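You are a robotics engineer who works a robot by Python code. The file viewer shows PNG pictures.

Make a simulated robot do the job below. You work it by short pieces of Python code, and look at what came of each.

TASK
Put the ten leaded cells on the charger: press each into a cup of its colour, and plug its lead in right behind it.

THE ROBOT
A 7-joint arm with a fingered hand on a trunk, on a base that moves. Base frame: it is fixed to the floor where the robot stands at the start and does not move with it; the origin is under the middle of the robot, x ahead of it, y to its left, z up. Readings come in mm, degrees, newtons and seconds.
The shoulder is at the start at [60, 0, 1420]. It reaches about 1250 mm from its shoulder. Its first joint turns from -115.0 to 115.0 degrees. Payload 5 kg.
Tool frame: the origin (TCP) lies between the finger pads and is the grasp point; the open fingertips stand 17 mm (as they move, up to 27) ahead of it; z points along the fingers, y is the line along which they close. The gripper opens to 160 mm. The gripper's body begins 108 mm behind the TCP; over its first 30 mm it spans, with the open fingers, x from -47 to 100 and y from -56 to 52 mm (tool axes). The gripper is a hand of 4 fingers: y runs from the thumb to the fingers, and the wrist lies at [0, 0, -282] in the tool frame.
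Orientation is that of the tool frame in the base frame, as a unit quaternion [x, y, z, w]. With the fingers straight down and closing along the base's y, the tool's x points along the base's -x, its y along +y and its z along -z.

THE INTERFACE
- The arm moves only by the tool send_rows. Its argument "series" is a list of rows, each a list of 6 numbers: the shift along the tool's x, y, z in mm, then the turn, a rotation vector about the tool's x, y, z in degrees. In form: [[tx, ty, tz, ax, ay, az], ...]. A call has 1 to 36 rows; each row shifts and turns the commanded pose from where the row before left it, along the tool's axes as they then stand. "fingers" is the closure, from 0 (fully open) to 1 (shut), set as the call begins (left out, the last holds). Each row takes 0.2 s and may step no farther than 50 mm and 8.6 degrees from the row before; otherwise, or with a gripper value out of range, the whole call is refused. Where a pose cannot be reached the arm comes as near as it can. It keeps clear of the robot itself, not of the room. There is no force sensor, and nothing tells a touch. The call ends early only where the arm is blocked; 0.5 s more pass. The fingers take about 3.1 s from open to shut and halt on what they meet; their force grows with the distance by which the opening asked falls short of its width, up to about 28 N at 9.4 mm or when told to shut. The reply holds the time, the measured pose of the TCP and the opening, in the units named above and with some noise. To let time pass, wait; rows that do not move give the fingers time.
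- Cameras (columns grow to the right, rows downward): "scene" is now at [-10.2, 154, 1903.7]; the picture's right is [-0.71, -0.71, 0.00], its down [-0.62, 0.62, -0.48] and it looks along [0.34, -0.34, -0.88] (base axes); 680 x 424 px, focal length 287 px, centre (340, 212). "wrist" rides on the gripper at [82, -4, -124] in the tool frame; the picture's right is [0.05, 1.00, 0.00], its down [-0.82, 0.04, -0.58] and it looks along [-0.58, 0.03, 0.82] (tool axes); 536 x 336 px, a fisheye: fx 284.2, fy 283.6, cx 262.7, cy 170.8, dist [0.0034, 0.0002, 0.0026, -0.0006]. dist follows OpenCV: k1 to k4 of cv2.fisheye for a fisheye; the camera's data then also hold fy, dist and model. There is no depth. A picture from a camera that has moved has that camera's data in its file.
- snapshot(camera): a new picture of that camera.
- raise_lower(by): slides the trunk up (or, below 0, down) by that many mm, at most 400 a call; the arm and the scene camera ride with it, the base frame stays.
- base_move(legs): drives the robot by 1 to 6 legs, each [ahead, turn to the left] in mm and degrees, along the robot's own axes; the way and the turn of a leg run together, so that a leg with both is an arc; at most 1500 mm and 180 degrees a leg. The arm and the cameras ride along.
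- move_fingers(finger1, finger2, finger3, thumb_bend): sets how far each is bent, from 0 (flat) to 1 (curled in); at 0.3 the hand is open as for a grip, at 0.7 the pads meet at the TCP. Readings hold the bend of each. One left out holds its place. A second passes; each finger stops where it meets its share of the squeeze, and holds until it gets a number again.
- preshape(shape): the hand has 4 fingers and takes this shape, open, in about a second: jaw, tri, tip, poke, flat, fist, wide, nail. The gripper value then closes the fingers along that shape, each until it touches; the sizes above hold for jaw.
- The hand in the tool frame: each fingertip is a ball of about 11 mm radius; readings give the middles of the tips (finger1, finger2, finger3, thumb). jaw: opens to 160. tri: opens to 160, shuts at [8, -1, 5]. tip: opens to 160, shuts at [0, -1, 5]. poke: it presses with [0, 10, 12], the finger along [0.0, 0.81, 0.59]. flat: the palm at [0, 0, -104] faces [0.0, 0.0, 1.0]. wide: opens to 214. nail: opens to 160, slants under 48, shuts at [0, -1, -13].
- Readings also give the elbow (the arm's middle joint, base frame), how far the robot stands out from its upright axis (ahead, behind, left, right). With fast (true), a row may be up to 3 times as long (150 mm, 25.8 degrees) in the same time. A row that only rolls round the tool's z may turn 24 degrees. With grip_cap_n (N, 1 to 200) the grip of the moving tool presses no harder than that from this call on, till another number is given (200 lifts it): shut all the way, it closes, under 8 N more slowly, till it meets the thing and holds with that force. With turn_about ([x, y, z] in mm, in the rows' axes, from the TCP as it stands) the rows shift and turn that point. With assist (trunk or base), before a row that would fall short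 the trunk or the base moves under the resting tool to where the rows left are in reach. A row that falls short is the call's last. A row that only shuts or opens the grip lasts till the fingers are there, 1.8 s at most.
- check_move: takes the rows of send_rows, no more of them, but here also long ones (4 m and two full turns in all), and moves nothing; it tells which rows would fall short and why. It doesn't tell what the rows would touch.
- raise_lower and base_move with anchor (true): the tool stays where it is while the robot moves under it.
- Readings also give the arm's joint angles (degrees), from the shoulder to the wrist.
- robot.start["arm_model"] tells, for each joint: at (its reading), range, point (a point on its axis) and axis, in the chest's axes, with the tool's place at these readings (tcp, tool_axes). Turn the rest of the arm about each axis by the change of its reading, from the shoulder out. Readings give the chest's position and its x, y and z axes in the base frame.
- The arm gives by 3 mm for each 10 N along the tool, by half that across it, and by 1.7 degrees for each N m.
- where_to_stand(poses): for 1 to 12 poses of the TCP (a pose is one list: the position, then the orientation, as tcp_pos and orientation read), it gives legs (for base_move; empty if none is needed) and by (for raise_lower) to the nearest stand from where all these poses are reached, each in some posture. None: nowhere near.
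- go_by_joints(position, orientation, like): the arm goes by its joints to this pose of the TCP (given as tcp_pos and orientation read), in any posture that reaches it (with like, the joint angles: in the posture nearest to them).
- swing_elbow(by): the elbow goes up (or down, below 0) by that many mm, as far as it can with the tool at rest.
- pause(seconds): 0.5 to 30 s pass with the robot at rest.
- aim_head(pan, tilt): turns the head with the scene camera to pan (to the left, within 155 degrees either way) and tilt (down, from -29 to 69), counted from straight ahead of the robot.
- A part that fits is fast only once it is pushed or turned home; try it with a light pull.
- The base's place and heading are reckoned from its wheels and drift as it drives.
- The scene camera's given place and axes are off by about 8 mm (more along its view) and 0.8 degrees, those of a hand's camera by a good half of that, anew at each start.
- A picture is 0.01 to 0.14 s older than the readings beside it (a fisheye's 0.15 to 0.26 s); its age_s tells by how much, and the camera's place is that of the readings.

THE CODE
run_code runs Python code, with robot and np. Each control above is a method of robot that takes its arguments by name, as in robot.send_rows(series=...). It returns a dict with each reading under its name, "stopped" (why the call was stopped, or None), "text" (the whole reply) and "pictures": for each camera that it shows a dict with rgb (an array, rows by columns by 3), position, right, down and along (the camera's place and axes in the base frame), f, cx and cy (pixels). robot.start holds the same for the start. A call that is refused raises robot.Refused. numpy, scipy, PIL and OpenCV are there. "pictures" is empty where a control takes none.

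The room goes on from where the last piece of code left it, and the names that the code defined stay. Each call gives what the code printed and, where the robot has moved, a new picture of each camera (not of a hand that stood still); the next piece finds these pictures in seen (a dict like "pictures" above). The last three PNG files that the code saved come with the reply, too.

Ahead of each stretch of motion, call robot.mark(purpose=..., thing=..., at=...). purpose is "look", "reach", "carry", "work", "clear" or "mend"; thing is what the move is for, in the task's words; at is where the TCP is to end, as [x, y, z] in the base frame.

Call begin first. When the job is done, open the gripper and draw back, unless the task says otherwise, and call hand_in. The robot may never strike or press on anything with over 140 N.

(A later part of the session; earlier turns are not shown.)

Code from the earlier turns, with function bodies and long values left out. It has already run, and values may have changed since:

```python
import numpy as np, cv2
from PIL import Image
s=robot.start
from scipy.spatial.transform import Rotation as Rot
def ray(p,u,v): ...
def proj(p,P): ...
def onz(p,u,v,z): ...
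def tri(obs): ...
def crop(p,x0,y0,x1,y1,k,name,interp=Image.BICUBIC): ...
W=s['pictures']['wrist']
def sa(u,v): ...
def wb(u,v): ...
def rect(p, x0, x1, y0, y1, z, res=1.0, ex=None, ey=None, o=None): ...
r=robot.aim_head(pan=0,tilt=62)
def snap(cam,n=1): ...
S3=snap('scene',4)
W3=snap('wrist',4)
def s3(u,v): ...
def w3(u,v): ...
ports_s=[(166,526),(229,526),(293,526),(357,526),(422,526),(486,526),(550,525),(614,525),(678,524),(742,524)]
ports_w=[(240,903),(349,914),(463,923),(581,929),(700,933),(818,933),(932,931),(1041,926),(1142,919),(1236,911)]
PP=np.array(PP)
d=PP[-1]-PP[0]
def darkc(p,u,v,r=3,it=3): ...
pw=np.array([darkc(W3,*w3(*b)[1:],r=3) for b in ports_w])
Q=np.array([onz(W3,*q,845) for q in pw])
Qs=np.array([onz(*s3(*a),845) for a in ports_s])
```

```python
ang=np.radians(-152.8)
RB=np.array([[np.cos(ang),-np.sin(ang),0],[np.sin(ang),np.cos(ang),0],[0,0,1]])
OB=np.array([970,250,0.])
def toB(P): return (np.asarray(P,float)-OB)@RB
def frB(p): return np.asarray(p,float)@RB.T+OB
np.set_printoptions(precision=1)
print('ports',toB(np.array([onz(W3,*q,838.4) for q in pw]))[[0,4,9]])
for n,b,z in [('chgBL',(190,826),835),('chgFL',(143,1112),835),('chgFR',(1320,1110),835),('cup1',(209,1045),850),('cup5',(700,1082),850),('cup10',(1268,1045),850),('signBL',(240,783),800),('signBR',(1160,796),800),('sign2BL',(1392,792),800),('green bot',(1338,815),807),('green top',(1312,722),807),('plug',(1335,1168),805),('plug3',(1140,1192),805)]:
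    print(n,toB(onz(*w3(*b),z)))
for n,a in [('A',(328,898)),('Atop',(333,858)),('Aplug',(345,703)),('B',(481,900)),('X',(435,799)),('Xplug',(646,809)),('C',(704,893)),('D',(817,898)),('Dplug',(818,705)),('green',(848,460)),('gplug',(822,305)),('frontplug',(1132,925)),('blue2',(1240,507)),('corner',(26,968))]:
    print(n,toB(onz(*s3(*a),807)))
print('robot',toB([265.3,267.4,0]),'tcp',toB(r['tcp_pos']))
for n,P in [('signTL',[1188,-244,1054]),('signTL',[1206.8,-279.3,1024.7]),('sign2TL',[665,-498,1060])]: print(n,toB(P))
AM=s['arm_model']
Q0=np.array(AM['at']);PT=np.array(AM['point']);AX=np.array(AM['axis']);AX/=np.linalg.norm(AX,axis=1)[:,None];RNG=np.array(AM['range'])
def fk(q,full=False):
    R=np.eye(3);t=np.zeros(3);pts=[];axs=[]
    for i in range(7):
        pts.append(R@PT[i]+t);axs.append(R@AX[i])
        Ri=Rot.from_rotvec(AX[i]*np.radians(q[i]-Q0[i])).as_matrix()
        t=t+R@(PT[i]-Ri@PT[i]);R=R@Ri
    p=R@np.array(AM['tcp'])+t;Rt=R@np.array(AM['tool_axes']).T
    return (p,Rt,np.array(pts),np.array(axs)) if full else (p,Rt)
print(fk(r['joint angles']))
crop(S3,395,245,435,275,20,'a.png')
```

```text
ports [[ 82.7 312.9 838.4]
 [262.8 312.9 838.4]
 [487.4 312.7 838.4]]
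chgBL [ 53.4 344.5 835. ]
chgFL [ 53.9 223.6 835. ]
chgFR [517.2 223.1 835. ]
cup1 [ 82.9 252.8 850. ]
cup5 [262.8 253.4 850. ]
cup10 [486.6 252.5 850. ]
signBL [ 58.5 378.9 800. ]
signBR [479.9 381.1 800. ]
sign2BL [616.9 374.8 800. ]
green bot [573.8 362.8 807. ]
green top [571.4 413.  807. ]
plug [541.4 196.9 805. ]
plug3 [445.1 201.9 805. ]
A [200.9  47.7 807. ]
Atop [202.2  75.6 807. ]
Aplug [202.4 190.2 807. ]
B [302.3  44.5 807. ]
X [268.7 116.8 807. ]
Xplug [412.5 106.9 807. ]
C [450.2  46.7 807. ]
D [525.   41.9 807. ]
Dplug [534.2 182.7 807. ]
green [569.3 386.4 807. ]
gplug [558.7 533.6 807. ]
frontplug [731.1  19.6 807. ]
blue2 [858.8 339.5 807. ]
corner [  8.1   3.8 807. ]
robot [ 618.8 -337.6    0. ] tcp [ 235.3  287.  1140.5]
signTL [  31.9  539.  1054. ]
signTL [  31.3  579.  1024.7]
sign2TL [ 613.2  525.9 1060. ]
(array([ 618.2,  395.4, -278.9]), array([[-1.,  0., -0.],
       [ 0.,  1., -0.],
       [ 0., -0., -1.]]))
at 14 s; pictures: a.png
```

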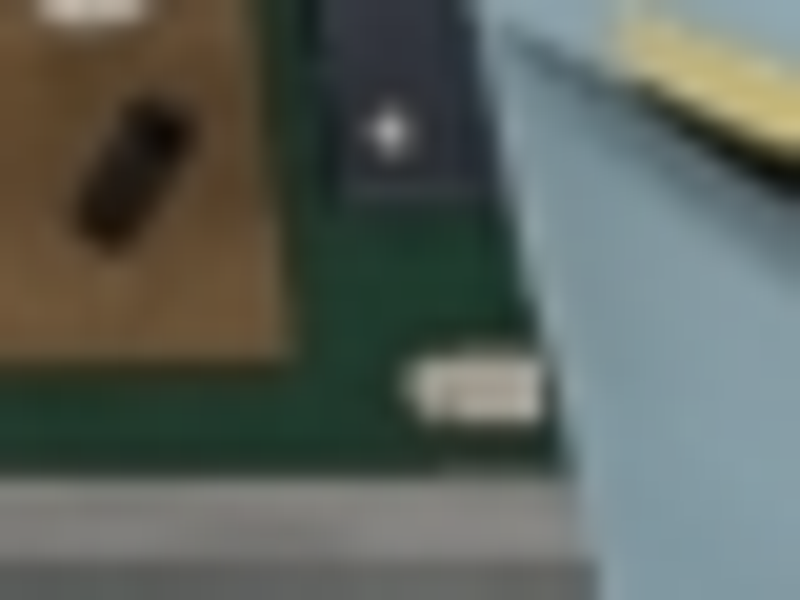

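```python
from scipy.optimize import least_squares
R0=np.array([[0,1,0],[1,0,0],[0,0,-1.]]).T  # columns: x=+v,y=+u,z=-Z
def Rz(a): return Rot.from_euler('z',a,degrees=True).as_matrix()
def Rx(a): return Rot.from_euler('x',a,degrees=True).as_matrix()
def Ry(a): return Rot.from_euler('y',a,degrees=True).as_matrix()
def ORI(yaw,tilt,roll=0): return Rz(yaw)@R0@Ry(tilt)@Rx(roll)
print(ORI(0,30))
last=r
def chest(rr=None):
    rr=rr or last
    return np.array(rr['chest position']),np.array(rr['chest axes']).T
def ik(pB,RBt,q0,dz=0,w=0.02):
    c,C=chest();c=c+[0,0,dz]
    p=C.T@(frB(pB)-c);R=C.T@RB@RBt
    def f(q):
        a,b=fk(q)
        return np.r_[a-p,200*Rot.from_matrix(b@R.T).as_rotvec(),w*(q-q0)]
    o=least_squares(f,np.clip(q0,RNG[:,0]+1,RNG[:,1]-1),bounds=(RNG[:,0],RNG[:,1]))
    return o.x,np.linalg.norm(o.fun[:6])
q=np.array(r['joint angles'])
for dz in (0,-150):
  for nm,yaw0,sg,j7 in [('cam inward',0,1,148),('cam inward',0,1,-170),('cam outward',180,-1,-32)]:
    print(nm,dz);qq=q.copy();qq[6]=j7
    for p,y,t in [([200,60,812],0,-25),([83,253,875],0,65),([83,313,850],0,15),([530,60,812],0,-25),([488,253,875],0,65),([488,313,850],0,15)]:
        qq,e=ik(p,ORI(yaw0+y,sg*t),qq,dz);print(p,t,qq,round(e,1))
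```

```text
[[ 0.   1.   0. ]
 [ 0.9  0.   0.5]
 [ 0.5  0.  -0.9]]
cam inward 0
[200, 60, 812] -25 [-21.7  79.9  27.5  94.5 -27.1  33.  147.3] 0.0
[83, 253, 875] 65 [-112.   114.2  -63.8   90.    38.5    8.8  172. ] 1.1
[83, 313, 850] 15 [-62.1  78.  -23.7  77.   31.7  20.4 118.3] 0.0
[530, 60, 812] -25 [-13.2  72.4  -0.9 115.6  19.5  17.5  81.9] 0.0
[488, 253, 875] 65 [-32.4  85.9  -3.8 124.3  26.  -90.  108. ] 0.0
[488, 313, 850] 15 [-17.3  66.4  -2.  111.3  10.1 -12.4  95.6] 0.0
cam inward 0
[200, 60, 812] -25 [   3.8  106.1   64.2   99.   -89.9   65.3 -172. ] 24.9
[83, 253, 875] 65 [ -26.    99.6   47.5   90.  -152.2   95.3 -128.6] 0.0
[83, 313, 850] 15 [ -12.2   96.8   62.5   77.  -107.8   62.8 -172. ] 0.0
[530, 60, 812] -25 [  -4.1   72.     8.1  123.2  -90.     4.9 -172. ] 35.9
[488, 253, 875] 65 [ -14.1   86.7    8.7  124.4 -164.    97.1  -90.3] 0.0
[488, 313, 850] 15 [ -14.6   66.4    1.   111.3 -160.1   13.1  -96.2] 0.0
cam outward 0
[200, 60, 812] -25 [-21.7  79.9  27.5  94.5 -27.1  33.  -32.7] 0.0
[83, 253, 875] 65 [ -53.    83.5   13.    90.  -122.2   71.9   76.2] 0.0
[83, 313, 850] 15 [-21.2  85.1  42.7  77.  -90.5  47.   11.1] 0.0
[530, 60, 812] -25 [ 24.1  84.3  35.6 115.6 -75.7  42.  -20.6] 0.0
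[488, 253, 875] 65 [ -14.1   86.7    8.7  124.4 -164.    97.1   89.7] 0.0
[488, 313, 850] 15 [ -14.6   66.4    1.   111.3 -160.1   13.1   83.8] 0.0
cam inward -150
[200, 60, 812] -25 [-18.4  64.8  32.1 104.8 -22.7  38.1 148.5] 0.0
[83, 253, 875] 65 [-111.3   96.4  -62.8  103.    22.6    2.5  172. ] 0.0
[83, 313, 850] 15 [-62.9  63.3 -24.   85.7  22.7  25.2 122.3] 0.0
[530, 60, 812] -25 [-15.9  54.1  -3.8 126.6  19.3  25.2  82.7] 0.0
[488, 253, 875] 65 [-34.7  67.5  -6.5 139.7  25.  -86.3 108.4] 0.0
[488, 313, 850] 15 [-19.4  49.   -4.5 119.9  10.7  -3.4  95. ] 0.0
cam inward -150
[200, 60, 812] -25 [   9.4  113.2   85.6  105.8  -89.8   89.8 -172. ] 8.1
[83, 253, 875] 65 [ -16.4   96.2   62.7  103.1 -155.5  105.6 -142.3] 0.0
[83, 313, 850] 15 [  -9.9   83.7   64.8   85.8  -97.5   66.8 -172. ] 0.1
[530, 60, 812] -25 [  32.5   74.6   51.   134.9  -90.    53.  -172. ] 50.7
[488, 253, 875] 65 [  -5.    70.3   17.8  139.7 -164.    96.9  -99.4] 0.1
[488, 313, 850] 15 [  18.8   59.6   40.7  119.9 -105.    35.1 -168.5] 0.0
cam outward -150
[200, 60, 812] -25 [-18.4  64.8  32.1 104.8 -22.7  38.1 -31.5] 0.0
[83, 253, 875] 65 [ -46.2   68.7   21.5  103.1 -121.6   76.2   69.7] 0.0
[83, 313, 850] 15 [-15.2  75.2  52.3  85.8 -86.8  56.    8.4] 0.0
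[530, 60, 812] -25 [ 33.1  74.   49.4 126.6 -69.5  52.5 -19.9] 0.0
[488, 253, 875] 65 [  -4.9   70.3   17.8  139.7 -164.    96.9   80.5] 0.1
[488, 313, 850] 15 [  18.9   59.6   40.8  119.9 -105.    35.3   11.4] 0.0
at 14 s; pictures: none, as the robot has not moved
```

```python
def pose(rr=None):
    rr=rr or last
    return toB(rr['tcp_pos']),RB.T@Rot.from_quat(rr['orientation']).as_matrix()
cmdP,cmdR=pose(r)
LOG=[]
def mkrows(wps,P=None,R=None,step=40,rstep=8.0,ease=True):
    # wps: list of (p,R); smooth path through them
    P=cmdP.copy() if P is None else P; R=cmdR.copy() if R is None else R
    from scipy.interpolate import PchipInterpolator
    Ps=[P]+[np.array(w[0],float) for w in wps];Rs=[R]+[w[1] for w in wps]
    dp=[np.linalg.norm(Ps[i+1]-Ps[i]) for i in range(len(wps))]
    rv=[Rot.from_matrix(Rs[i].T@Rs[i+1]).as_rotvec() for i in range(len(wps))]
    st=[(w[2] if len(w)>2 else step) for w in wps]
    L=[max(dp[i]/st[i],np.degrees(np.linalg.norm(rv[i]))/rstep,1e-3) for i in range(len(wps))]
    T=np.r_[0,np.cumsum(L)]
    f=PchipInterpolator(T,np.array(Ps)) if len(wps)>1 else (lambda t:Ps[0]+(Ps[1]-Ps[0])*t/T[1])
    n=max(1,int(np.ceil(T[-1]-1e-6)))
    while True:
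        rows=[];p,Rr=P,R;ok=True
        for k in range(1,n+1):
            t=T[-1]*k/n;i=min(np.searchsorted(T,t,'right')-1,len(wps)-1)
            p2=np.array(f(t));R2=Rs[i]@Rot.from_rotvec(rv[i]*(t-T[i])/L[i]).as_matrix()
            row=np.r_[Rr.T@(p2-p),np.degrees(Rot.from_matrix(Rr.T@R2).as_rotvec())]
            if np.linalg.norm(row[:3])>49.5 or np.linalg.norm(row[3:])>8.55: ok=False;break
            rows.append([float(x) for x in row]);p,Rr=p2,R2
        if ok: return rows,p,Rr
        n+=1
def status(rr=None):
    rr=rr or last
    p,R=pose(rr)
    print('t',rr['clock'],'stop',rr['stopped'],'tcp',p,'err',p-cmdP,'rerr',np.degrees(Rot.from_matrix(R@cmdR.T).as_rotvec()),'w',rr['width'],'q',rr['joint angles'])
def check(wps,**k):
    rows,p,R=mkrows(wps,**k);print(len(rows),robot.check_move(series=rows[:36])['text'])
def go(wps,fingers=None,cap=None,hold=0,quiet=False,**k):
    global cmdP,cmdR,last
    rows,p,R=mkrows(wps,**k) if wps else ([],cmdP,cmdR)
    rows=rows+[[0.]*6]*hold
    kw={}
    if fingers is not None: kw['fingers']=float(fingers)
    if cap is not None: kw['grip_cap_n']=cap
    for i in range(0,len(rows),36):
        last=robot.send_rows(series=rows[i:i+36],**kw);kw={}
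        if last['stopped']: break
    cmdP,cmdR=p,R
    if last['stopped']:
        print('STOPPED',last['text']);status();cmdP,cmdR=pose();raise RuntimeError('stopped')
    if not quiet: status()
    return last
def mark(purpose,thing,p): robot.mark(purpose=purpose,thing=thing,at=[float(x) for x in frB(p)])
hov=np.array([202,62,812.])-ORI(0,-22)[:,2]*70
path=[([225,180,1030],ORI(90,-8)),(hov,ORI(0,-22))]
print(Rot.from_matrix(cmdR@ORI(0,0).T).as_rotvec(degrees=True))
check(path)
check([([225,180,1030],ORI(-90,-8)),(hov,ORI(0,-22))])
mark('reach','blue cell',hov)
last=robot.preshape(shape='nail');print(last['text'])
```

```text
[  0.    0.  178.9]
23 every row is in reach
fingertips at the last pose, as now bent (base frame): [[762.0, 16.0, 861.0], [750.0, 40.0, 872.0], [737.0, 65.0, 883.0], [912.0, 123.0, 874.0]]
23 would fall short: row 23 (row 23: joint 7 at its end (1 is at the shoulder); short by 16.0 mm and 7.0 degrees; another posture of the arm reaches the last pose; with assist the robot looks for a place from which the rows are in reach)
fingertips at the last pose, as now bent (base frame): [[762.0, 15.0, 860.0], [749.0, 40.0, 872.0], [737.0, 65.0, 883.0], [912.0, 122.0, 873.0]]
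clock: 15.3
tcp_pos: [891.9, -112.8, 1140.5]
orientation: [0.529, 0.849, 0.0, 0.0]
width: 160.2
shape: nail
bend: [0.05, 0.3, 0.05, 0.25]
fingertips: [[29.7, 119.9, -10.0], [-0.2, 89.9, 6.3], [-29.9, 120.1, -9.1], [0.1, -92.7, 3.6]]
joint angles: [-15.7, 45.6, 27.1, 99.9, -29.3, 41.7, -31.8]
elbow: [561.3, -55.8, 1744.0]
trunk travel left (down, up): [-775.0, 215.0]
robot x, y, heading: [265.3, 267.4, -63.8]
stands out: [684.0, 310.0, 530.0, 350.0]
chest position: [263.4, 268.3, 1420.2]
chest axes: [[0.4404, -0.8978, -0.0001], [0.8978, 0.4404, -0.0002], [0.0002, 0.0, 1.0]]
head pan, tilt: [0.0, 62.0]
at 15 s; pictures: scene, wrist
```

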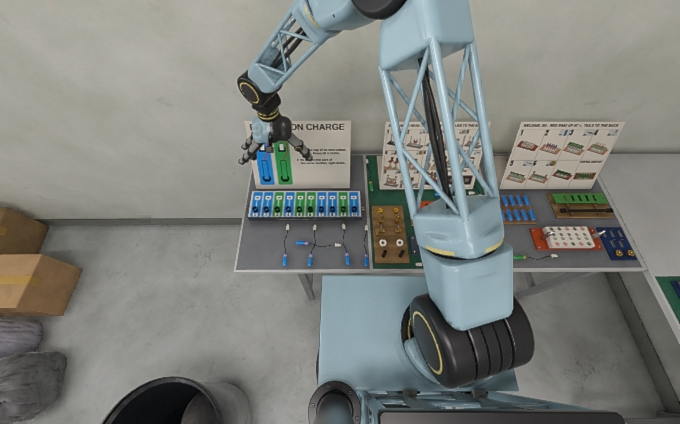

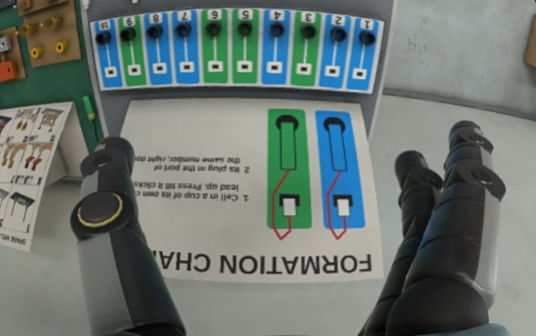

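```python
go(path,fingers=0.83)
print(last['text'])
WP=[]
def grab(n=3,name='a.png',k=2,rot=False):
    p=snap('wrist',n);p['tcp']=pose();p['tips']=last['fingertips'];WP.append(p)
    # camera in the tool frame
    P,R=np.array(last['tcp_pos']),Rot.from_quat(last['orientation']).as_matrix()
    p['raw']=(P,R)
    im=Image.fromarray(p['rgb']).resize((536*k,336*k),Image.BICUBIC)
    if name: im.save(name)
    print('pic',len(WP)-1)
    return p
W4=grab(k=3)
S4=snap('scene',3);crop(S4,230,150,440,300,6,'b.png',Image.LANCZOS)
```

```text
t 20.3 stop None tcp [201.7  86.8 877.6] err [-0.3 -1.4  0.7] rerr [ 0.1 -0.2 -0.3] w 27.1 q [-45.5, 67.1, -3.5, 98.8, 32.0, 35.2, 103.3]
clock: 20.3
tcp_pos: [830.3, 80.6, 877.6]
orientation: [0.836, -0.514, -0.163, -0.098]
width: 27.1
shape: nail
bend: [0.03, 0.68, 0.06, 0.54]
fingertips: [[29.7, 122.5, -11.3], [-0.6, 23.8, -10.6], [-30.1, 119.2, -9.0], [-0.6, -25.9, -14.0]]
joint angles: [-45.5, 67.1, -3.5, 98.8, 32.0, 35.2, 103.3]
elbow: [739.7, 61.2, 1573.8]
joints allow a turn about the tool's z of: [90.0, -350.0]
trunk travel left (down, up): [-775.0, 215.0]
robot x, y, heading: [265.3, 267.4, -63.8]
stands out: [582.0, 310.0, 517.0, 350.0]
chest position: [263.4, 268.3, 1420.3]
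chest axes: [[0.4404, -0.8978, -0.0001], [0.8978, 0.4404, -0.0002], [0.0002, 0.0, 1.0]]
head pan, tilt: [0.0, 62.0]
pic 0
at 20 s; pictures: scene, wrist, a.png, b.png
```

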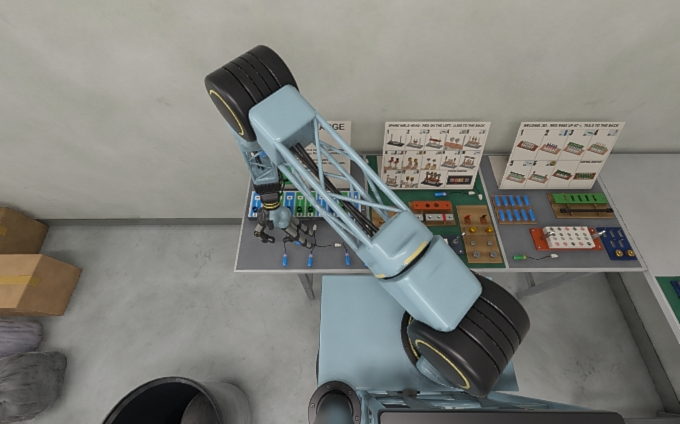

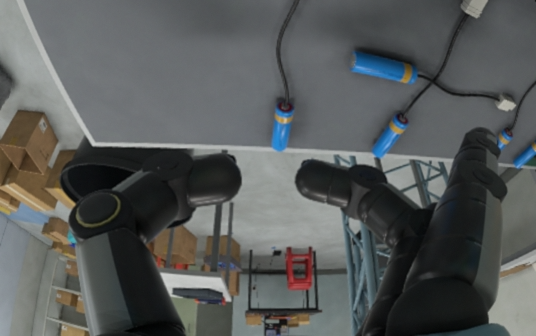

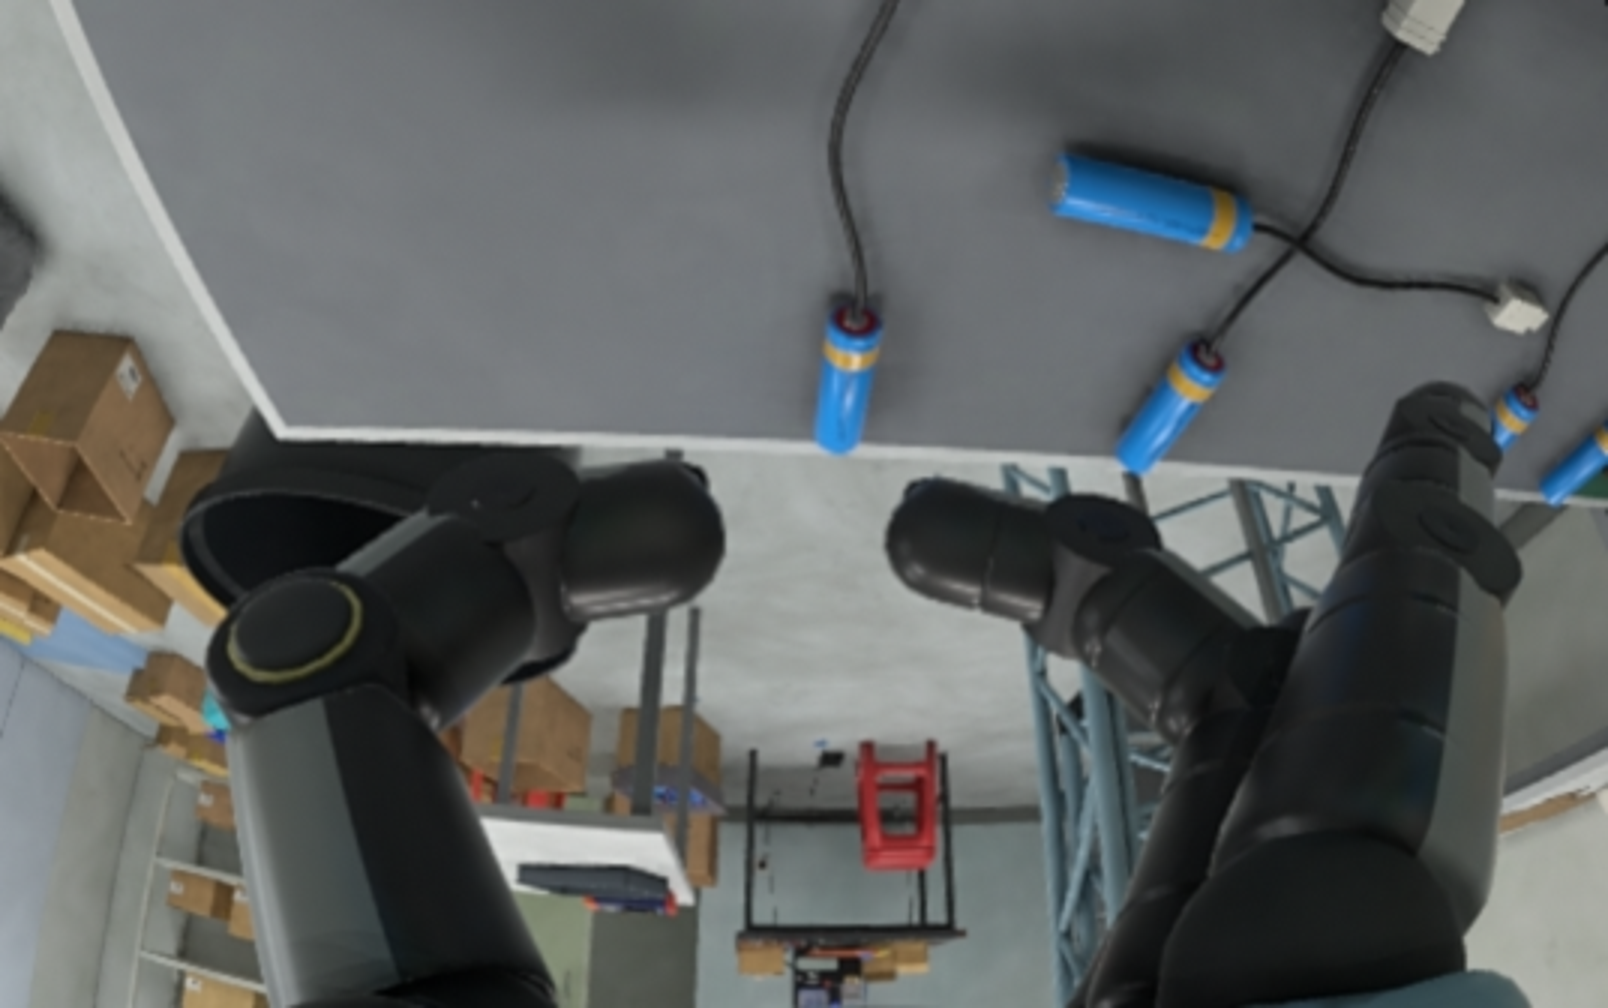

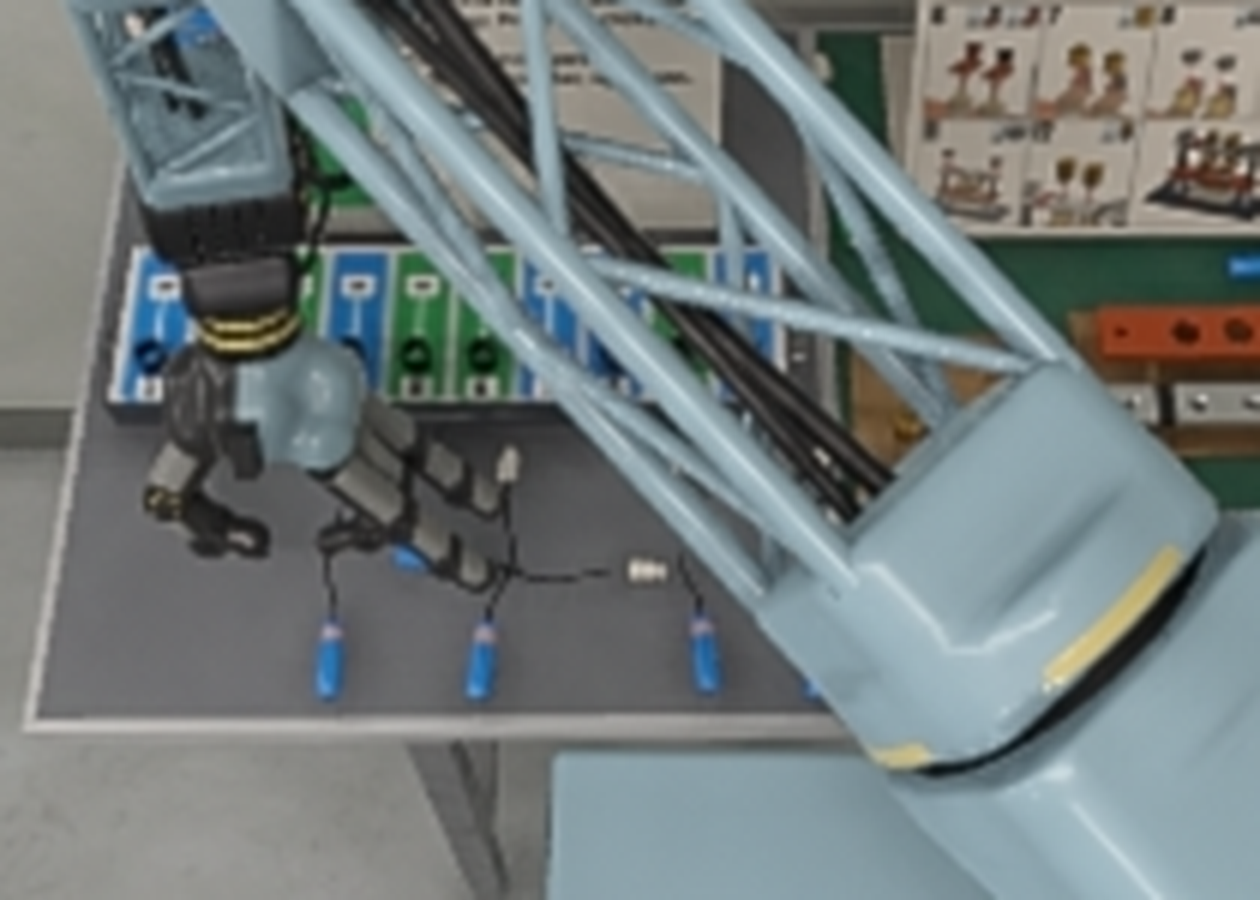

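```python
def camtool(p,P,R):
    return R.T@(p['position']-P), R.T@np.array([p['right'],p['down'],p['along']]).T
np.set_printoptions(precision=3)
ct,CR=camtool(W4,*W4['raw']);print(ct,CR)
ct3,CR3=camtool(W3,np.array(r['tcp_pos']),Rot.from_quat(r['orientation']).as_matrix());print(ct3,CR3)
sn=[robot.snapshot(camera='wrist') for i in range(4)]
for x in sn: print({k:v for k,v in x.items() if k not in ('pictures','text')}, x['pictures']['wrist']['position'])
np.set_printoptions(precision=1)
def circle3(c,rad,cam,n=48):
    d=np.array(c)-cam;L=np.linalg.norm(d);d/=L
    a=np.cross(d,[0.3,0.2,1]);a/=np.linalg.norm(a);b=np.cross(d,a)
    t=np.linspace(0,2*np.pi,n);s_=rad/L
    return cam+L*(np.sqrt(1-s_**2)*d+s_*(np.cos(t)[:,None]*a+np.sin(t)[:,None]*b))
def toolcam(ct,CR): 
    return dict(position=ct,right=CR[:,0],down=CR[:,1],along=CR[:,2],f=284.2,fy=283.6,cx=262.7,cy=170.8,dist=W4['dist'],model='fisheye')
def overlay(rgb,curves,box,k,name,gamma=1.0):
    x0,y0,x1,y1=box
    im=(255*(rgb[y0:y1,x0:x1]/255.)**gamma).astype(np.uint8)
    im=cv2.resize(im,None,fx=k,fy=k,interpolation=cv2.INTER_CUBIC)
    for c in curves:
        col=(255,0,0)
        if isinstance(c,tuple): c,col=c
        pts=((np.atleast_2d(c)-[x0,y0]+.5)*k-.5)
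        if len(pts)==1: cv2.drawMarker(im,tuple(int(round(x)) for x in pts[0]),col,cv2.MARKER_CROSS,12,1)
        else: cv2.polylines(im,[np.round(pts*16).astype(np.int32)],False,col,1,cv2.LINE_AA,4)
    if name: Image.fromarray(im).save(name)
    return im
TC=toolcam(ct,CR)
overlay(W4['rgb'],[proj(TC,circle3(t,11,ct)) for t in W4['tips']],(170,110,520,230),4,'a.png',0.6)
overlay(W3['rgb'],[proj(TC,circle3(t,11,ct)) for t in r['fingertips']],(60,90,500,240),3,'b.png',0.6)
```

```text
[  82.314   -3.323 -124.042] [[ 0.053 -0.815 -0.576]
 [ 0.999  0.043  0.032]
 [-0.001 -0.577  0.817]]
[  82.39    -4.671 -123.9  ] [[ 0.051 -0.815 -0.577]
 [ 0.999  0.041  0.029]
 [ 0.    -0.578  0.816]]
{'stopped': None, 'taken': ''} [889.  -27.2 961.9]
{'stopped': None, 'taken': ''} [889.  -27.2 961.9]
{'stopped': None, 'taken': ''} [889.  -27.2 961.9]
{'stopped': None, 'taken': ''} [889.  -27.2 961.9]
at 20 s; pictures: a.png, b.png
```

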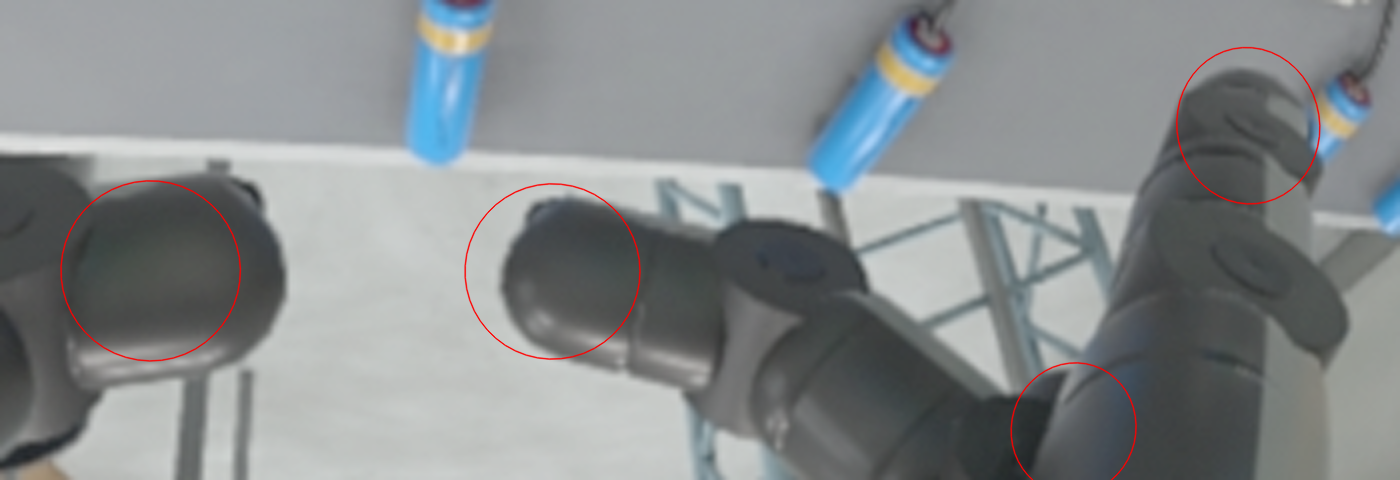

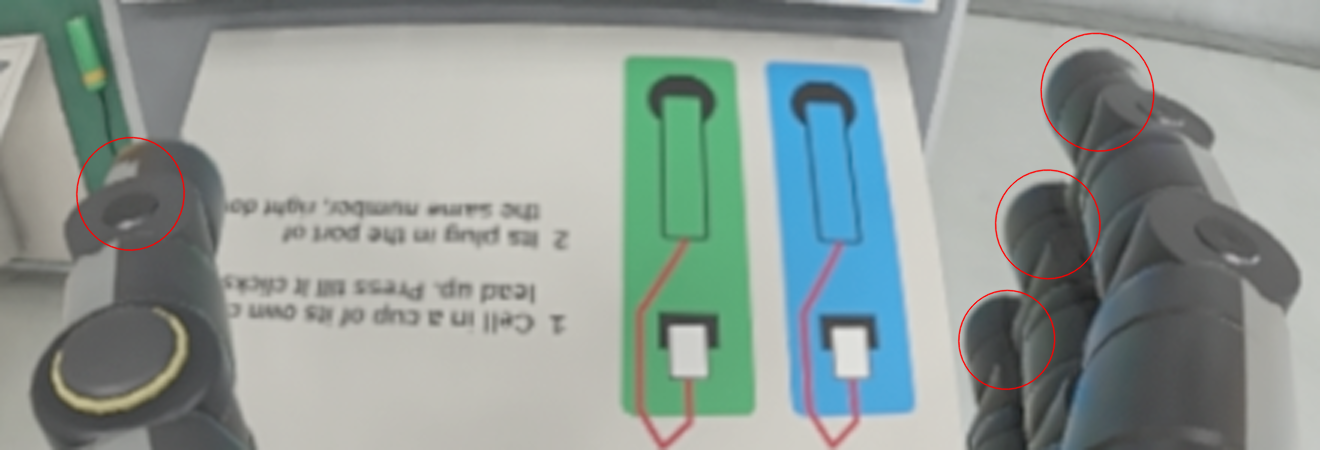

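```python
last=robot.preshape(shape='tip');print(last['fingertips'],last['bend']);status()
W5=grab(k=3)
np.set_printoptions(precision=3)
print(W4['position'],W5['position'],W4['along'],W5['along']);print(camtool(W5,*W5['raw']))
np.set_printoptions(precision=1)
```

```text
[[29.7, 122.5, -11.3], [0.2, 89.3, 7.1], [-30.1, 123.2, -13.5], [0.0, -88.1, 4.7]] [0.03, 0.31, 0.02, 0.33]
t 21.2 stop None tcp [201.4  86.9 877.1] err [-0.6 -1.4  0.2] rerr [ 0.1 -0.3 -0.1] w 153.3 q [-45.5, 67.1, -3.4, 98.8, 32.0, 35.1, 103.1]
pic 1
[889.  -27.2 961.9] [889.5 -27.  961.4] [-0.41   0.734 -0.542] [-0.411  0.733 -0.542]
(array([  82.448,   -2.9  , -123.972]), array([[ 0.052, -0.815, -0.577],
       [ 0.999,  0.044,  0.029],
       [ 0.002, -0.578,  0.816]]))
at 21 s; pictures: scene, wrist, a.png
```

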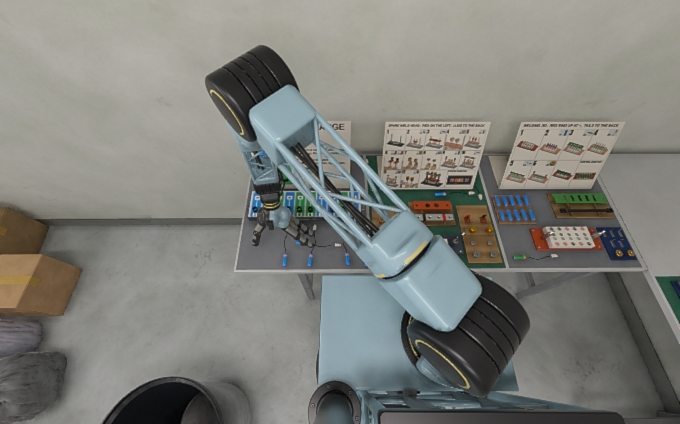

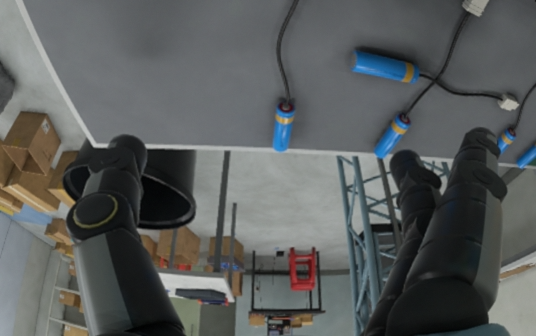

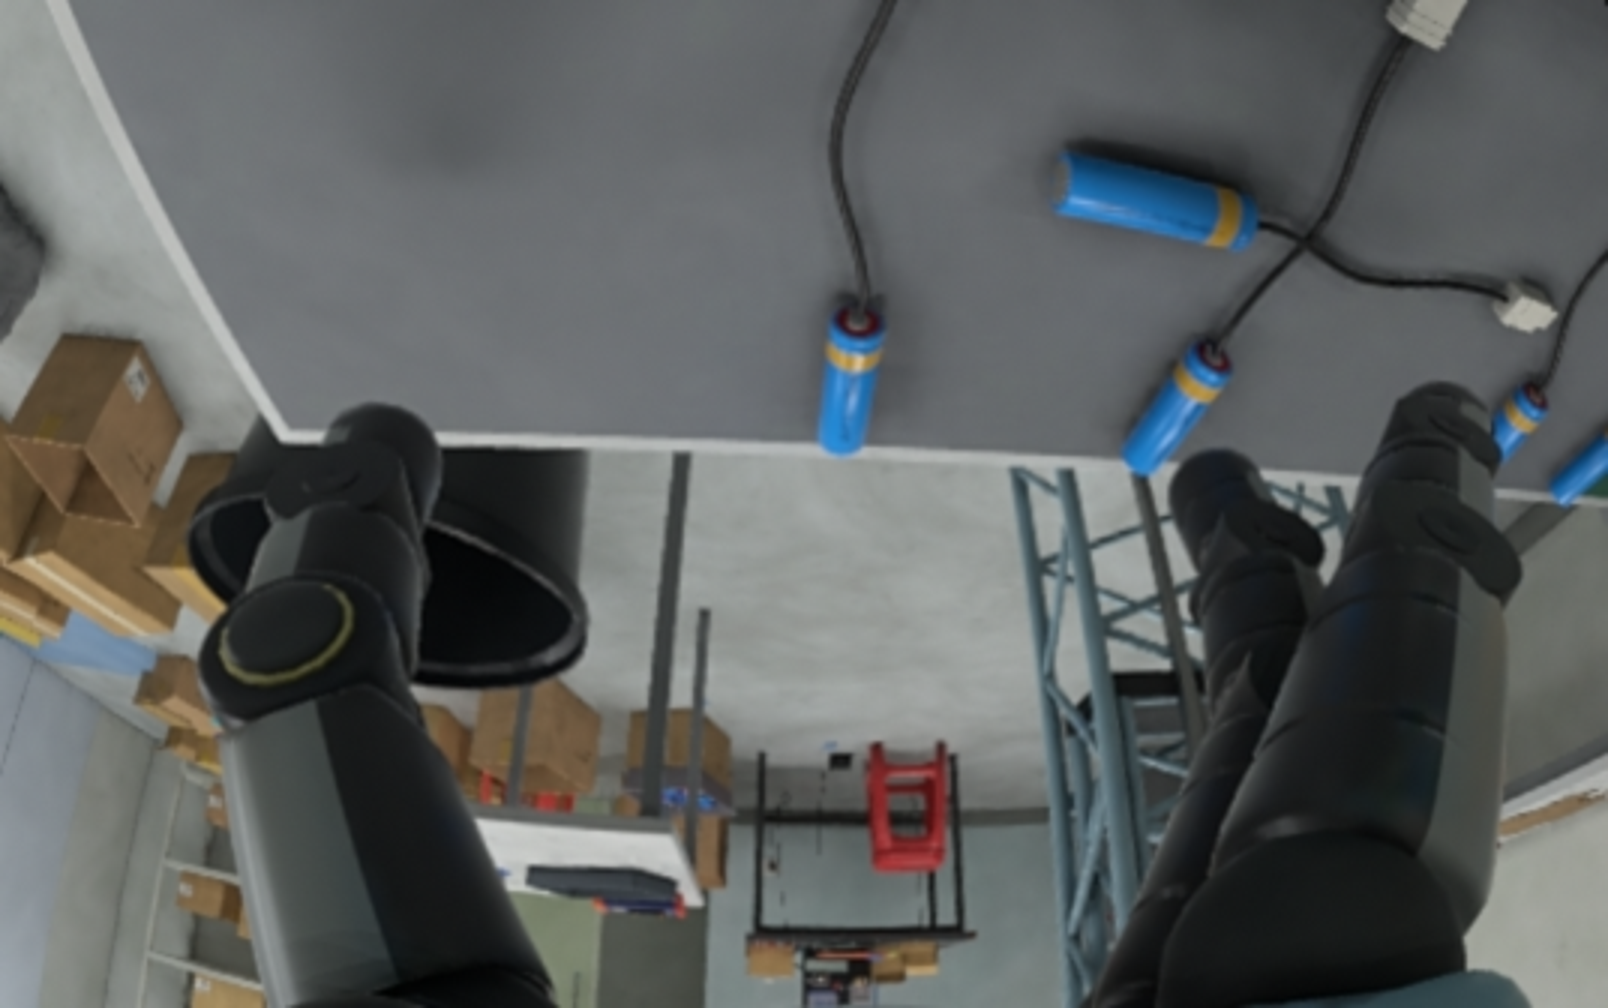

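```python
from scipy.ndimage import map_coordinates, gaussian_filter
def samp(img,uv): return map_coordinates(img,[uv[...,1],uv[...,0]],order=1,mode='nearest')
def gray(p): return cv2.cvtColor(p['rgb'],cv2.COLOR_RGB2GRAY).astype(float)
def arc_edges(p,c,rad,a0,a1,n=14):
    g=gray(p);out=[]
    for a in np.radians(np.linspace(a0,a1,n)):
        d=np.array([np.cos(a),-np.sin(a)]);s_=np.arange(rad-6,rad+6,.1)
        v=samp(g,np.array(c)+s_[:,None]*d);dv=gaussian_filter(np.gradient(v),5)
        out.append(np.array(c)+s_[np.argmax(dv)]*d)
    return np.array(out)
W3['tips']=r['fingertips'];W['tips']=s['fingertips']
arcs=[(W4,3,(216.5,178.8),24,-80,25),(W4,1,(315,180),20,160,260),(W5,3,(127,153.5),19.5,-10,110),(W5,1,(405.5,165.5),16,40,200),(W5,0,(481,145),17,40,160),(W4,0,(481,145),17,40,160),(W3,3,(116,153),19,0,45),(W3,0,(425,122.5),17,70,200),(W3,1,(410.5,166),16,90,190),(W3,2,(396,203),14.5,90,190)]
EE=[arc_edges(a[0],*a[2:]) for a in arcs]
CT0=np.array([82.35,-3.7,-124.0]);u_,_,v_=np.linalg.svd(CR+CR3+camtool(W5,*W5['raw'])[1]);CR0=u_@v_
def tcam(d): return toolcam(CT0+CR0@d[:3],CR0@Rot.from_rotvec(np.radians(d[3:6])).as_matrix())
def ballres(d,rf,rt):
    T=tcam(d);res=[]
    for a,E in zip(arcs,EE):
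        c=np.array(a[0]['tips'][a[1]]);rad=rt if a[1]==3 else rf
        for e in E:
            o,dd=ray(T,*e);res.append(np.linalg.norm(np.cross(c-o,dd))-rad)
    return np.array(res)
o=least_squares(lambda x:np.r_[ballres(x[:6],x[6],x[7])/1.5,x[:3]/5,x[3:6]/0.4],[-4,-1,-4,0,0,0,10,12],loss='soft_l1')
np.set_printoptions(precision=2);print(o.x,ballres(o.x[:6],*o.x[6:]).reshape(len(arcs),-1).mean(1))
DELTA=o.x[:6].copy()
TC=tcam(DELTA)
ims=[]
for p in (W4,W5,W3):
    cv=[proj(TC,circle3(t,o.x[7] if i==3 else o.x[6],TC['position'])) for i,t in enumerate(p['tips'])]
    for a,E in zip(arcs,EE):
        if a[0] is p: cv.append((E,(0,255,0)))
    ims.append(overlay(p['rgb'],cv,(80,95,520,230),3,None,0.6))
Image.fromarray(np.vstack(ims)).save('a.png')
```

```text
[-3.77 -0.83 -7.96 -0.02 -0.1  -0.31 10.86 11.93] [-0.29 -0.32  1.08  0.4   0.04  0.03 -0.52  0.3  -0.6   0.27]
at 21 s; pictures: a.png
```

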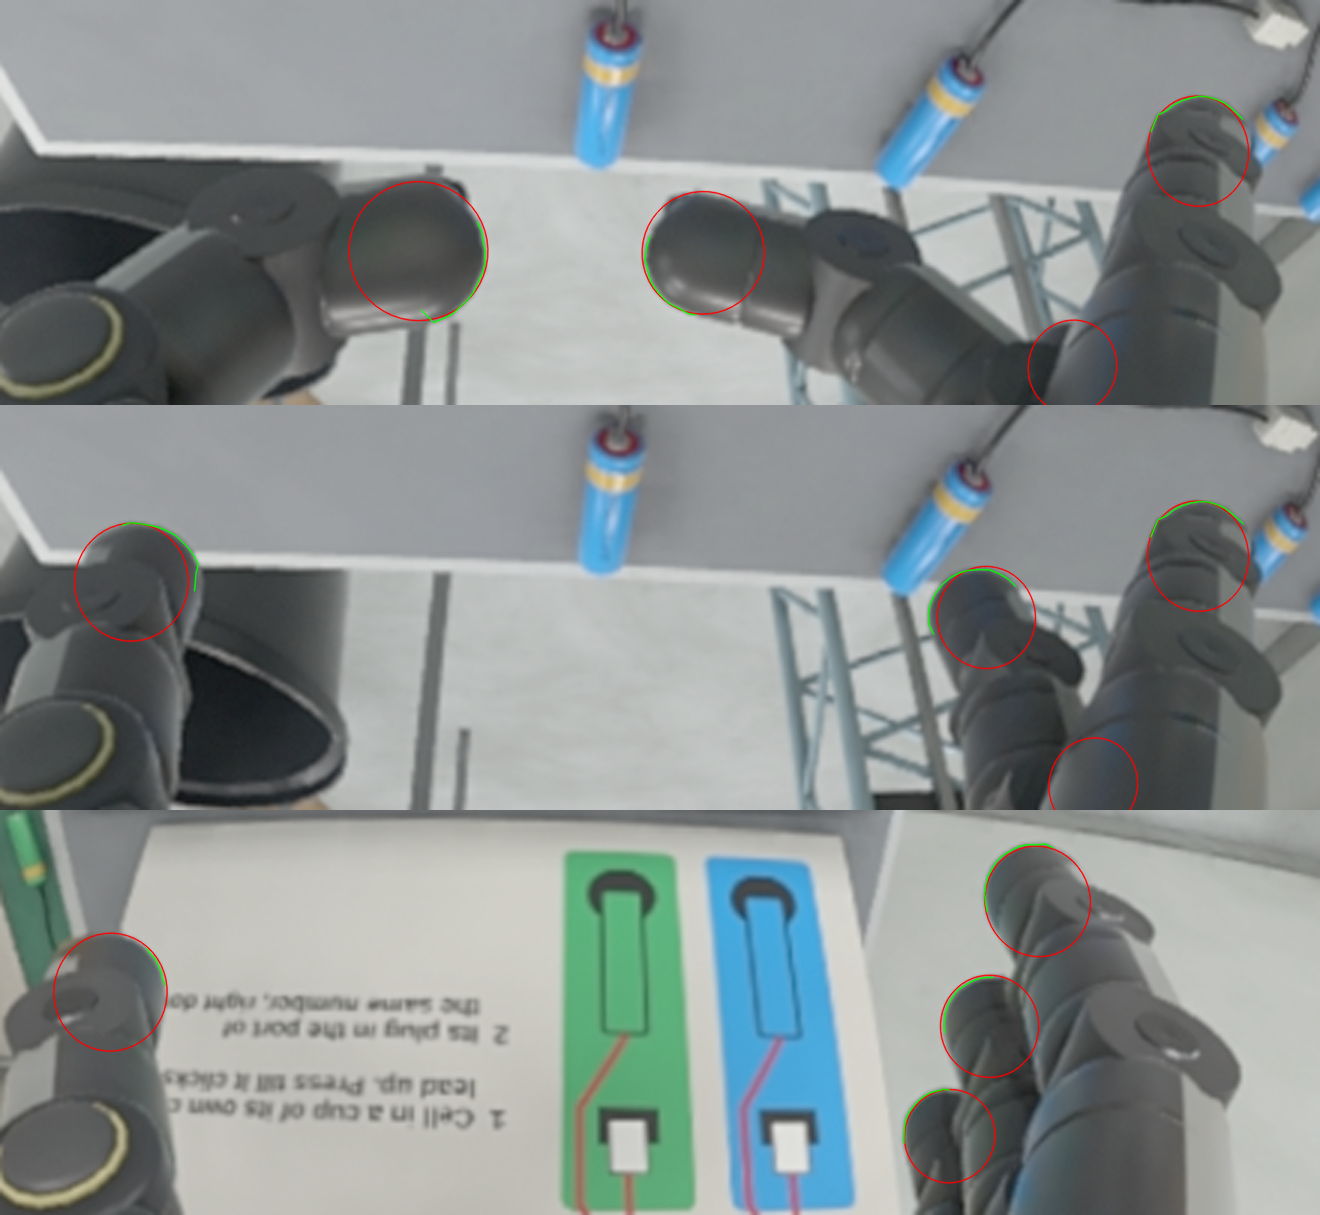

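```python
def cam(p,d=None):
    d=DELTA if d is None else d
    M=np.array([p['right'],p['down'],p['along']]).T;u_,_,v_=np.linalg.svd(M);M=u_@v_
    c=toB(p['position']+M@d[:3]);M=RB.T@M@Rot.from_rotvec(np.radians(d[3:6])).as_matrix()
    T=toolcam(c,M);T['rgb']=p['rgb'];return T
def camM(T): return np.array([T['right'],T['down'],T['along']]).T
def basis(a):
    a=np.asarray(a,float);a=a/np.linalg.norm(a);e=np.cross(a,[0,0,1.] if abs(a[2])<.9 else [0,1.,0]);e/=np.linalg.norm(e);return a,e,np.cross(a,e)
def ring(c,a,rad,n=40):
    a,e,f=basis(a);t=np.linspace(0,2*np.pi,n+1)
    return np.asarray(c)+rad*(np.cos(t)[:,None]*e+np.sin(t)[:,None]*f)
from scipy.spatial import ConvexHull
def hull(uv):
    h=ConvexHull(uv);return uv[np.r_[h.vertices,h.vertices[0]]],h.equations
def cylhull(T,b,a,L,rad):
    a=np.asarray(a)/np.linalg.norm(a)
    return hull(proj(T,np.vstack([ring(b,a,rad)[:-1],ring(b+a*L,a,rad)[:-1]])))
def satmap(rgb):
    f=rgb.astype(float);return f.max(2)-f.min(2)
def hull_edges(img,H,w=4,step=2.0,thr=15,sm=4):
    # strongest falling edge (inside bright) along the outward normals
    seg=np.diff(H,axis=0);l=np.linalg.norm(seg,axis=1);c=np.r_[0,np.cumsum(l)]
    cen=H[:-1].mean(0);out=[];s_=np.arange(-w,w+.01,.1)
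    for t in np.arange(0,c[-1],step):
        i=min(np.searchsorted(c,t,'right')-1,len(l)-1);p=H[i]+seg[i]*(t-c[i])/l[i]
        n=np.array([seg[i][1],-seg[i][0]])/l[i]
        if n@(p-cen)<0:n=-n
        v=samp(img,p+s_[:,None]*n);dv=-gaussian_filter(np.gradient(v,.1),sm);k=np.argmax(dv)
        if dv[k]>thr and 2<k<len(s_)-3: out.append(p+s_[k]*n)
    return np.array(out)
def hdist(eq,E): return (E@eq[:,:2].T+eq[:,2]).max(1)
def fit_lying(T,b,t,z,L=None,rad=None,it=3,img=None,thr=12):
    img=satmap(T['rgb']) if img is None else img
    b=onz(T,*b,z+7);t=onz(T,*t,z+7)
    x=np.array([b[0],b[1],np.arctan2(*(t-b)[[1,0]]),np.linalg.norm(t-b) if L is None else L,7 if rad is None else rad])
    def par(x):
        rr=x[4] if rad is None else rad
        return np.array([x[0],x[1],z+rr]),np.array([np.cos(x[2]),np.sin(x[2]),0]),x[3] if L is None else L,rr
    for i in range(it):
        E=hull_edges(img,cylhull(T,*par(x))[0],w=5 if i==0 else 2.5,step=1.5,thr=thr)
        o=least_squares(lambda x:hdist(cylhull(T,*par(x))[1],E),x,loss='cauchy',f_scale=.4,x_scale=[1,1,.03,1,1]);x=o.x
    return par(x),E,np.median(np.abs(o.fun))
for p in (W4,W5):
  T=cam(p);cv=[]
  for b,t in [((280,147),(285,106)),((356,62),(415,74)),((379,152),(403,119))]:
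    pr,E,e=fit_lying(T,b,t,803);print(pr,e);cv+=[cylhull(T,*pr)[0]]+[(x,(0,255,0)) for x in E[:0]]
overlay(W5['rgb'],cv,(250,30,440,170),7,'a.png')
T3=cam(W3);Q=np.array([onz(T3,*q,845) for q in pw]);print(Q,np.linalg.norm(Q[-1]-Q[0])/9,T3['position'])
# table height from the start picture (base has moved since)
T0=cam(W)
for a,b in [((770/4-.5,800/4-.5),(93,145.3)),((97,100.3),(390.5,135.5)),((84,130.5),(384,68))]: print(tri([(T0,*a),(cam(W4),*b)]))
print(tri([(T0,*wb(292,790)[1:]),(T3,*w3(445,1072)[1:])]),tri([(T0,*wb(150,703)[1:]),(T3,*pw[4])]))
```

```text
(array([214.72,  18.93, 809.64]), array([0.01, 1.  , 0.  ]), np.float64(45.262648549060785), np.float64(6.638395924195871)) 0.16994880652515576
(array([259.83, 113.9 , 809.87]), array([ 1.  , -0.07,  0.  ]), np.float64(43.125034387277815), np.float64(6.872556814607124)) 0.19248195938348545
(array([310.51,  16.74, 809.72]), array([0.1 , 0.99, 0.  ]), np.float64(47.12151395484255), np.float64(6.7235558017954755)) 0.1386672945084797
(array([215.53,  18.97, 809.66]), array([-0.,  1.,  0.]), np.float64(46.62969582269783), np.float64(6.656095926393834)) 0.13678116518788186
(array([259.51, 114.99, 809.91]), array([ 1.  , -0.06,  0.  ]), np.float64(43.48969489925226), np.float64(6.909014212347988)) 0.15382464219624126
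(array([312.03,  17.71, 809.77]), array([0.09, 1.  , 0.  ]), np.float64(47.19336114245331), np.float64(6.771924806055673)) 0.13548014828342048
[[ 88.63 307.11 845.  ]
 [133.48 307.33 845.  ]
 [178.41 307.51 845.  ]
 [223.33 307.78 845.  ]
 [268.25 307.95 845.  ]
 [313.12 308.13 845.  ]
 [358.1  308.26 845.  ]
 [403.12 308.45 845.  ]
 [448.23 308.63 845.  ]
 [493.22 308.75 845.  ]] 44.95490584999057 [ 242.39  199.36 1270.42]
(array([ 15.09,  -6.54, 797.66]), [0.0, 0.0])
(array([312.78,  38.19, 806.79]), [2.6, 2.6])
(array([277.09, 111.06, 809.45]), [2.8, 2.8])
(array([170.25, 248.34, 841.23]), [5.6, 5.6]) (array([263.6 , 308.17, 840.12]), [5.0, 5.0])
at 21 s; pictures: a.png
```

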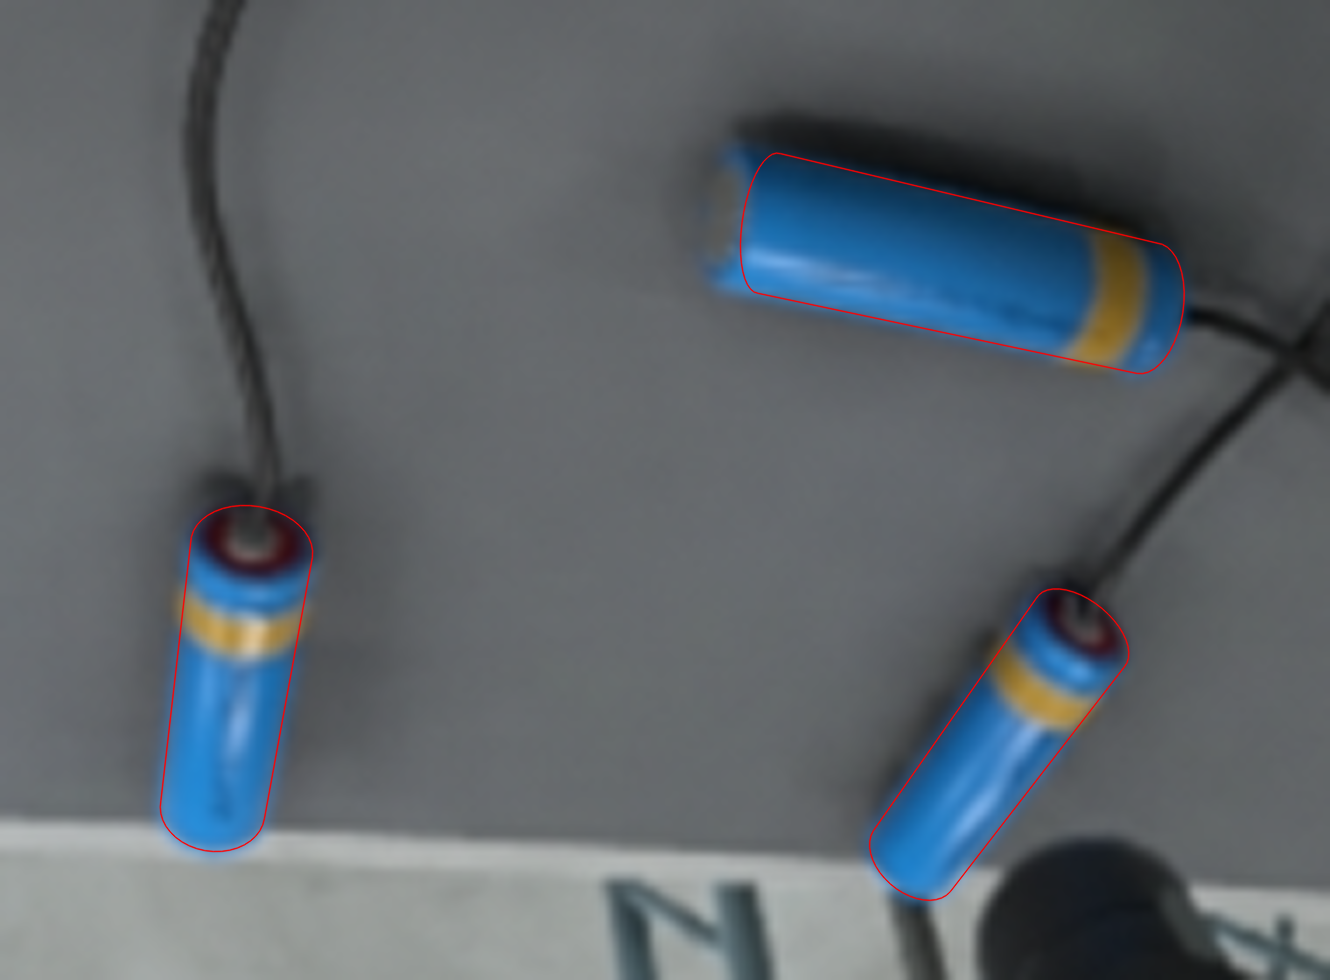

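```python
np.set_printoptions(precision=1)
PIN=np.array([0,-0.5,6.0])
def at(pinch,R,*a): return (np.array(pinch,float)-R@PIN,R)+a
Rp=ORI(0,-22)
mark('reach','blue cell',at([215,51,812],Rp)[0])
go([at([215.3,54,836],Rp,5)],fingers=0.81,hold=3)
print(last['fingertips'],last['bend'])
W6=grab(name=None)
for z in (797,800,803):
  for p,b,t in ((W5,(280,147),(285,106)),(W6,None,None)):
    T=cam(p)
    if b is None: b=proj(T,pr[0]);t=proj(T,pr[0]+pr[1]*pr[2])
    pr,E,e=fit_lying(T,b,t,z);print(z,pr,e)
overlay(W6['rgb'],[cylhull(T,*pr)[0]]+[proj(TC,circle3(t,11.9 if i==3 else 10.9,TC['position'])) for i,t in enumerate(W6['tips'])],(160,60,400,220),6,'a.png',0.7)
```

```text
t 24.4 stop None tcp [214.   56.4 843.7] err [-1.8  0.1  2.1] rerr [ 0.1 -0.3 -0.1] w 28.3 q [-44.8, 69.8, -1.3, 101.1, 33.5, 29.9, 101.1]
[[29.6, 123.5, -13.6], [0.2, 15.4, 3.4], [-30.3, 117.4, -8.8], [0.2, -26.7, 2.7]] [0.03, 0.68, 0.06, 0.62]
pic 2
797 (array([216.3,  11.7, 803.9]), array([-0.,  1.,  0.]), np.float64(48.37694125840756), np.float64(6.89841671661358)) 0.1508507663343721
797 (array([216.7,   8.6, 804. ]), array([-0.,  1.,  0.]), np.float64(50.06432583145256), np.float64(6.997143656357858)) 0.12150312311132438
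800 (array([216. ,  15.3, 806.8]), array([-0.,  1.,  0.]), np.float64(45.63101812851888), np.float64(6.77422378906144)) 0.10876121081884094
800 (array([216.5,  12.6, 806.8]), array([-0.,  1.,  0.]), np.float64(48.40313488102379), np.float64(6.836633770155523)) 0.12887628344236646
803 (array([215.5,  19. , 809.7]), array([-0.,  1.,  0.]), np.float64(46.62969582269783), np.float64(6.656095926393834)) 0.13678116518788186
803 (array([216.3,  16.5, 809.7]), array([-0.,  1.,  0.]), np.float64(47.82144235599983), np.float64(6.682680938563884)) 0.12365841247401477
at 24 s; pictures: scene, wrist, a.png
```

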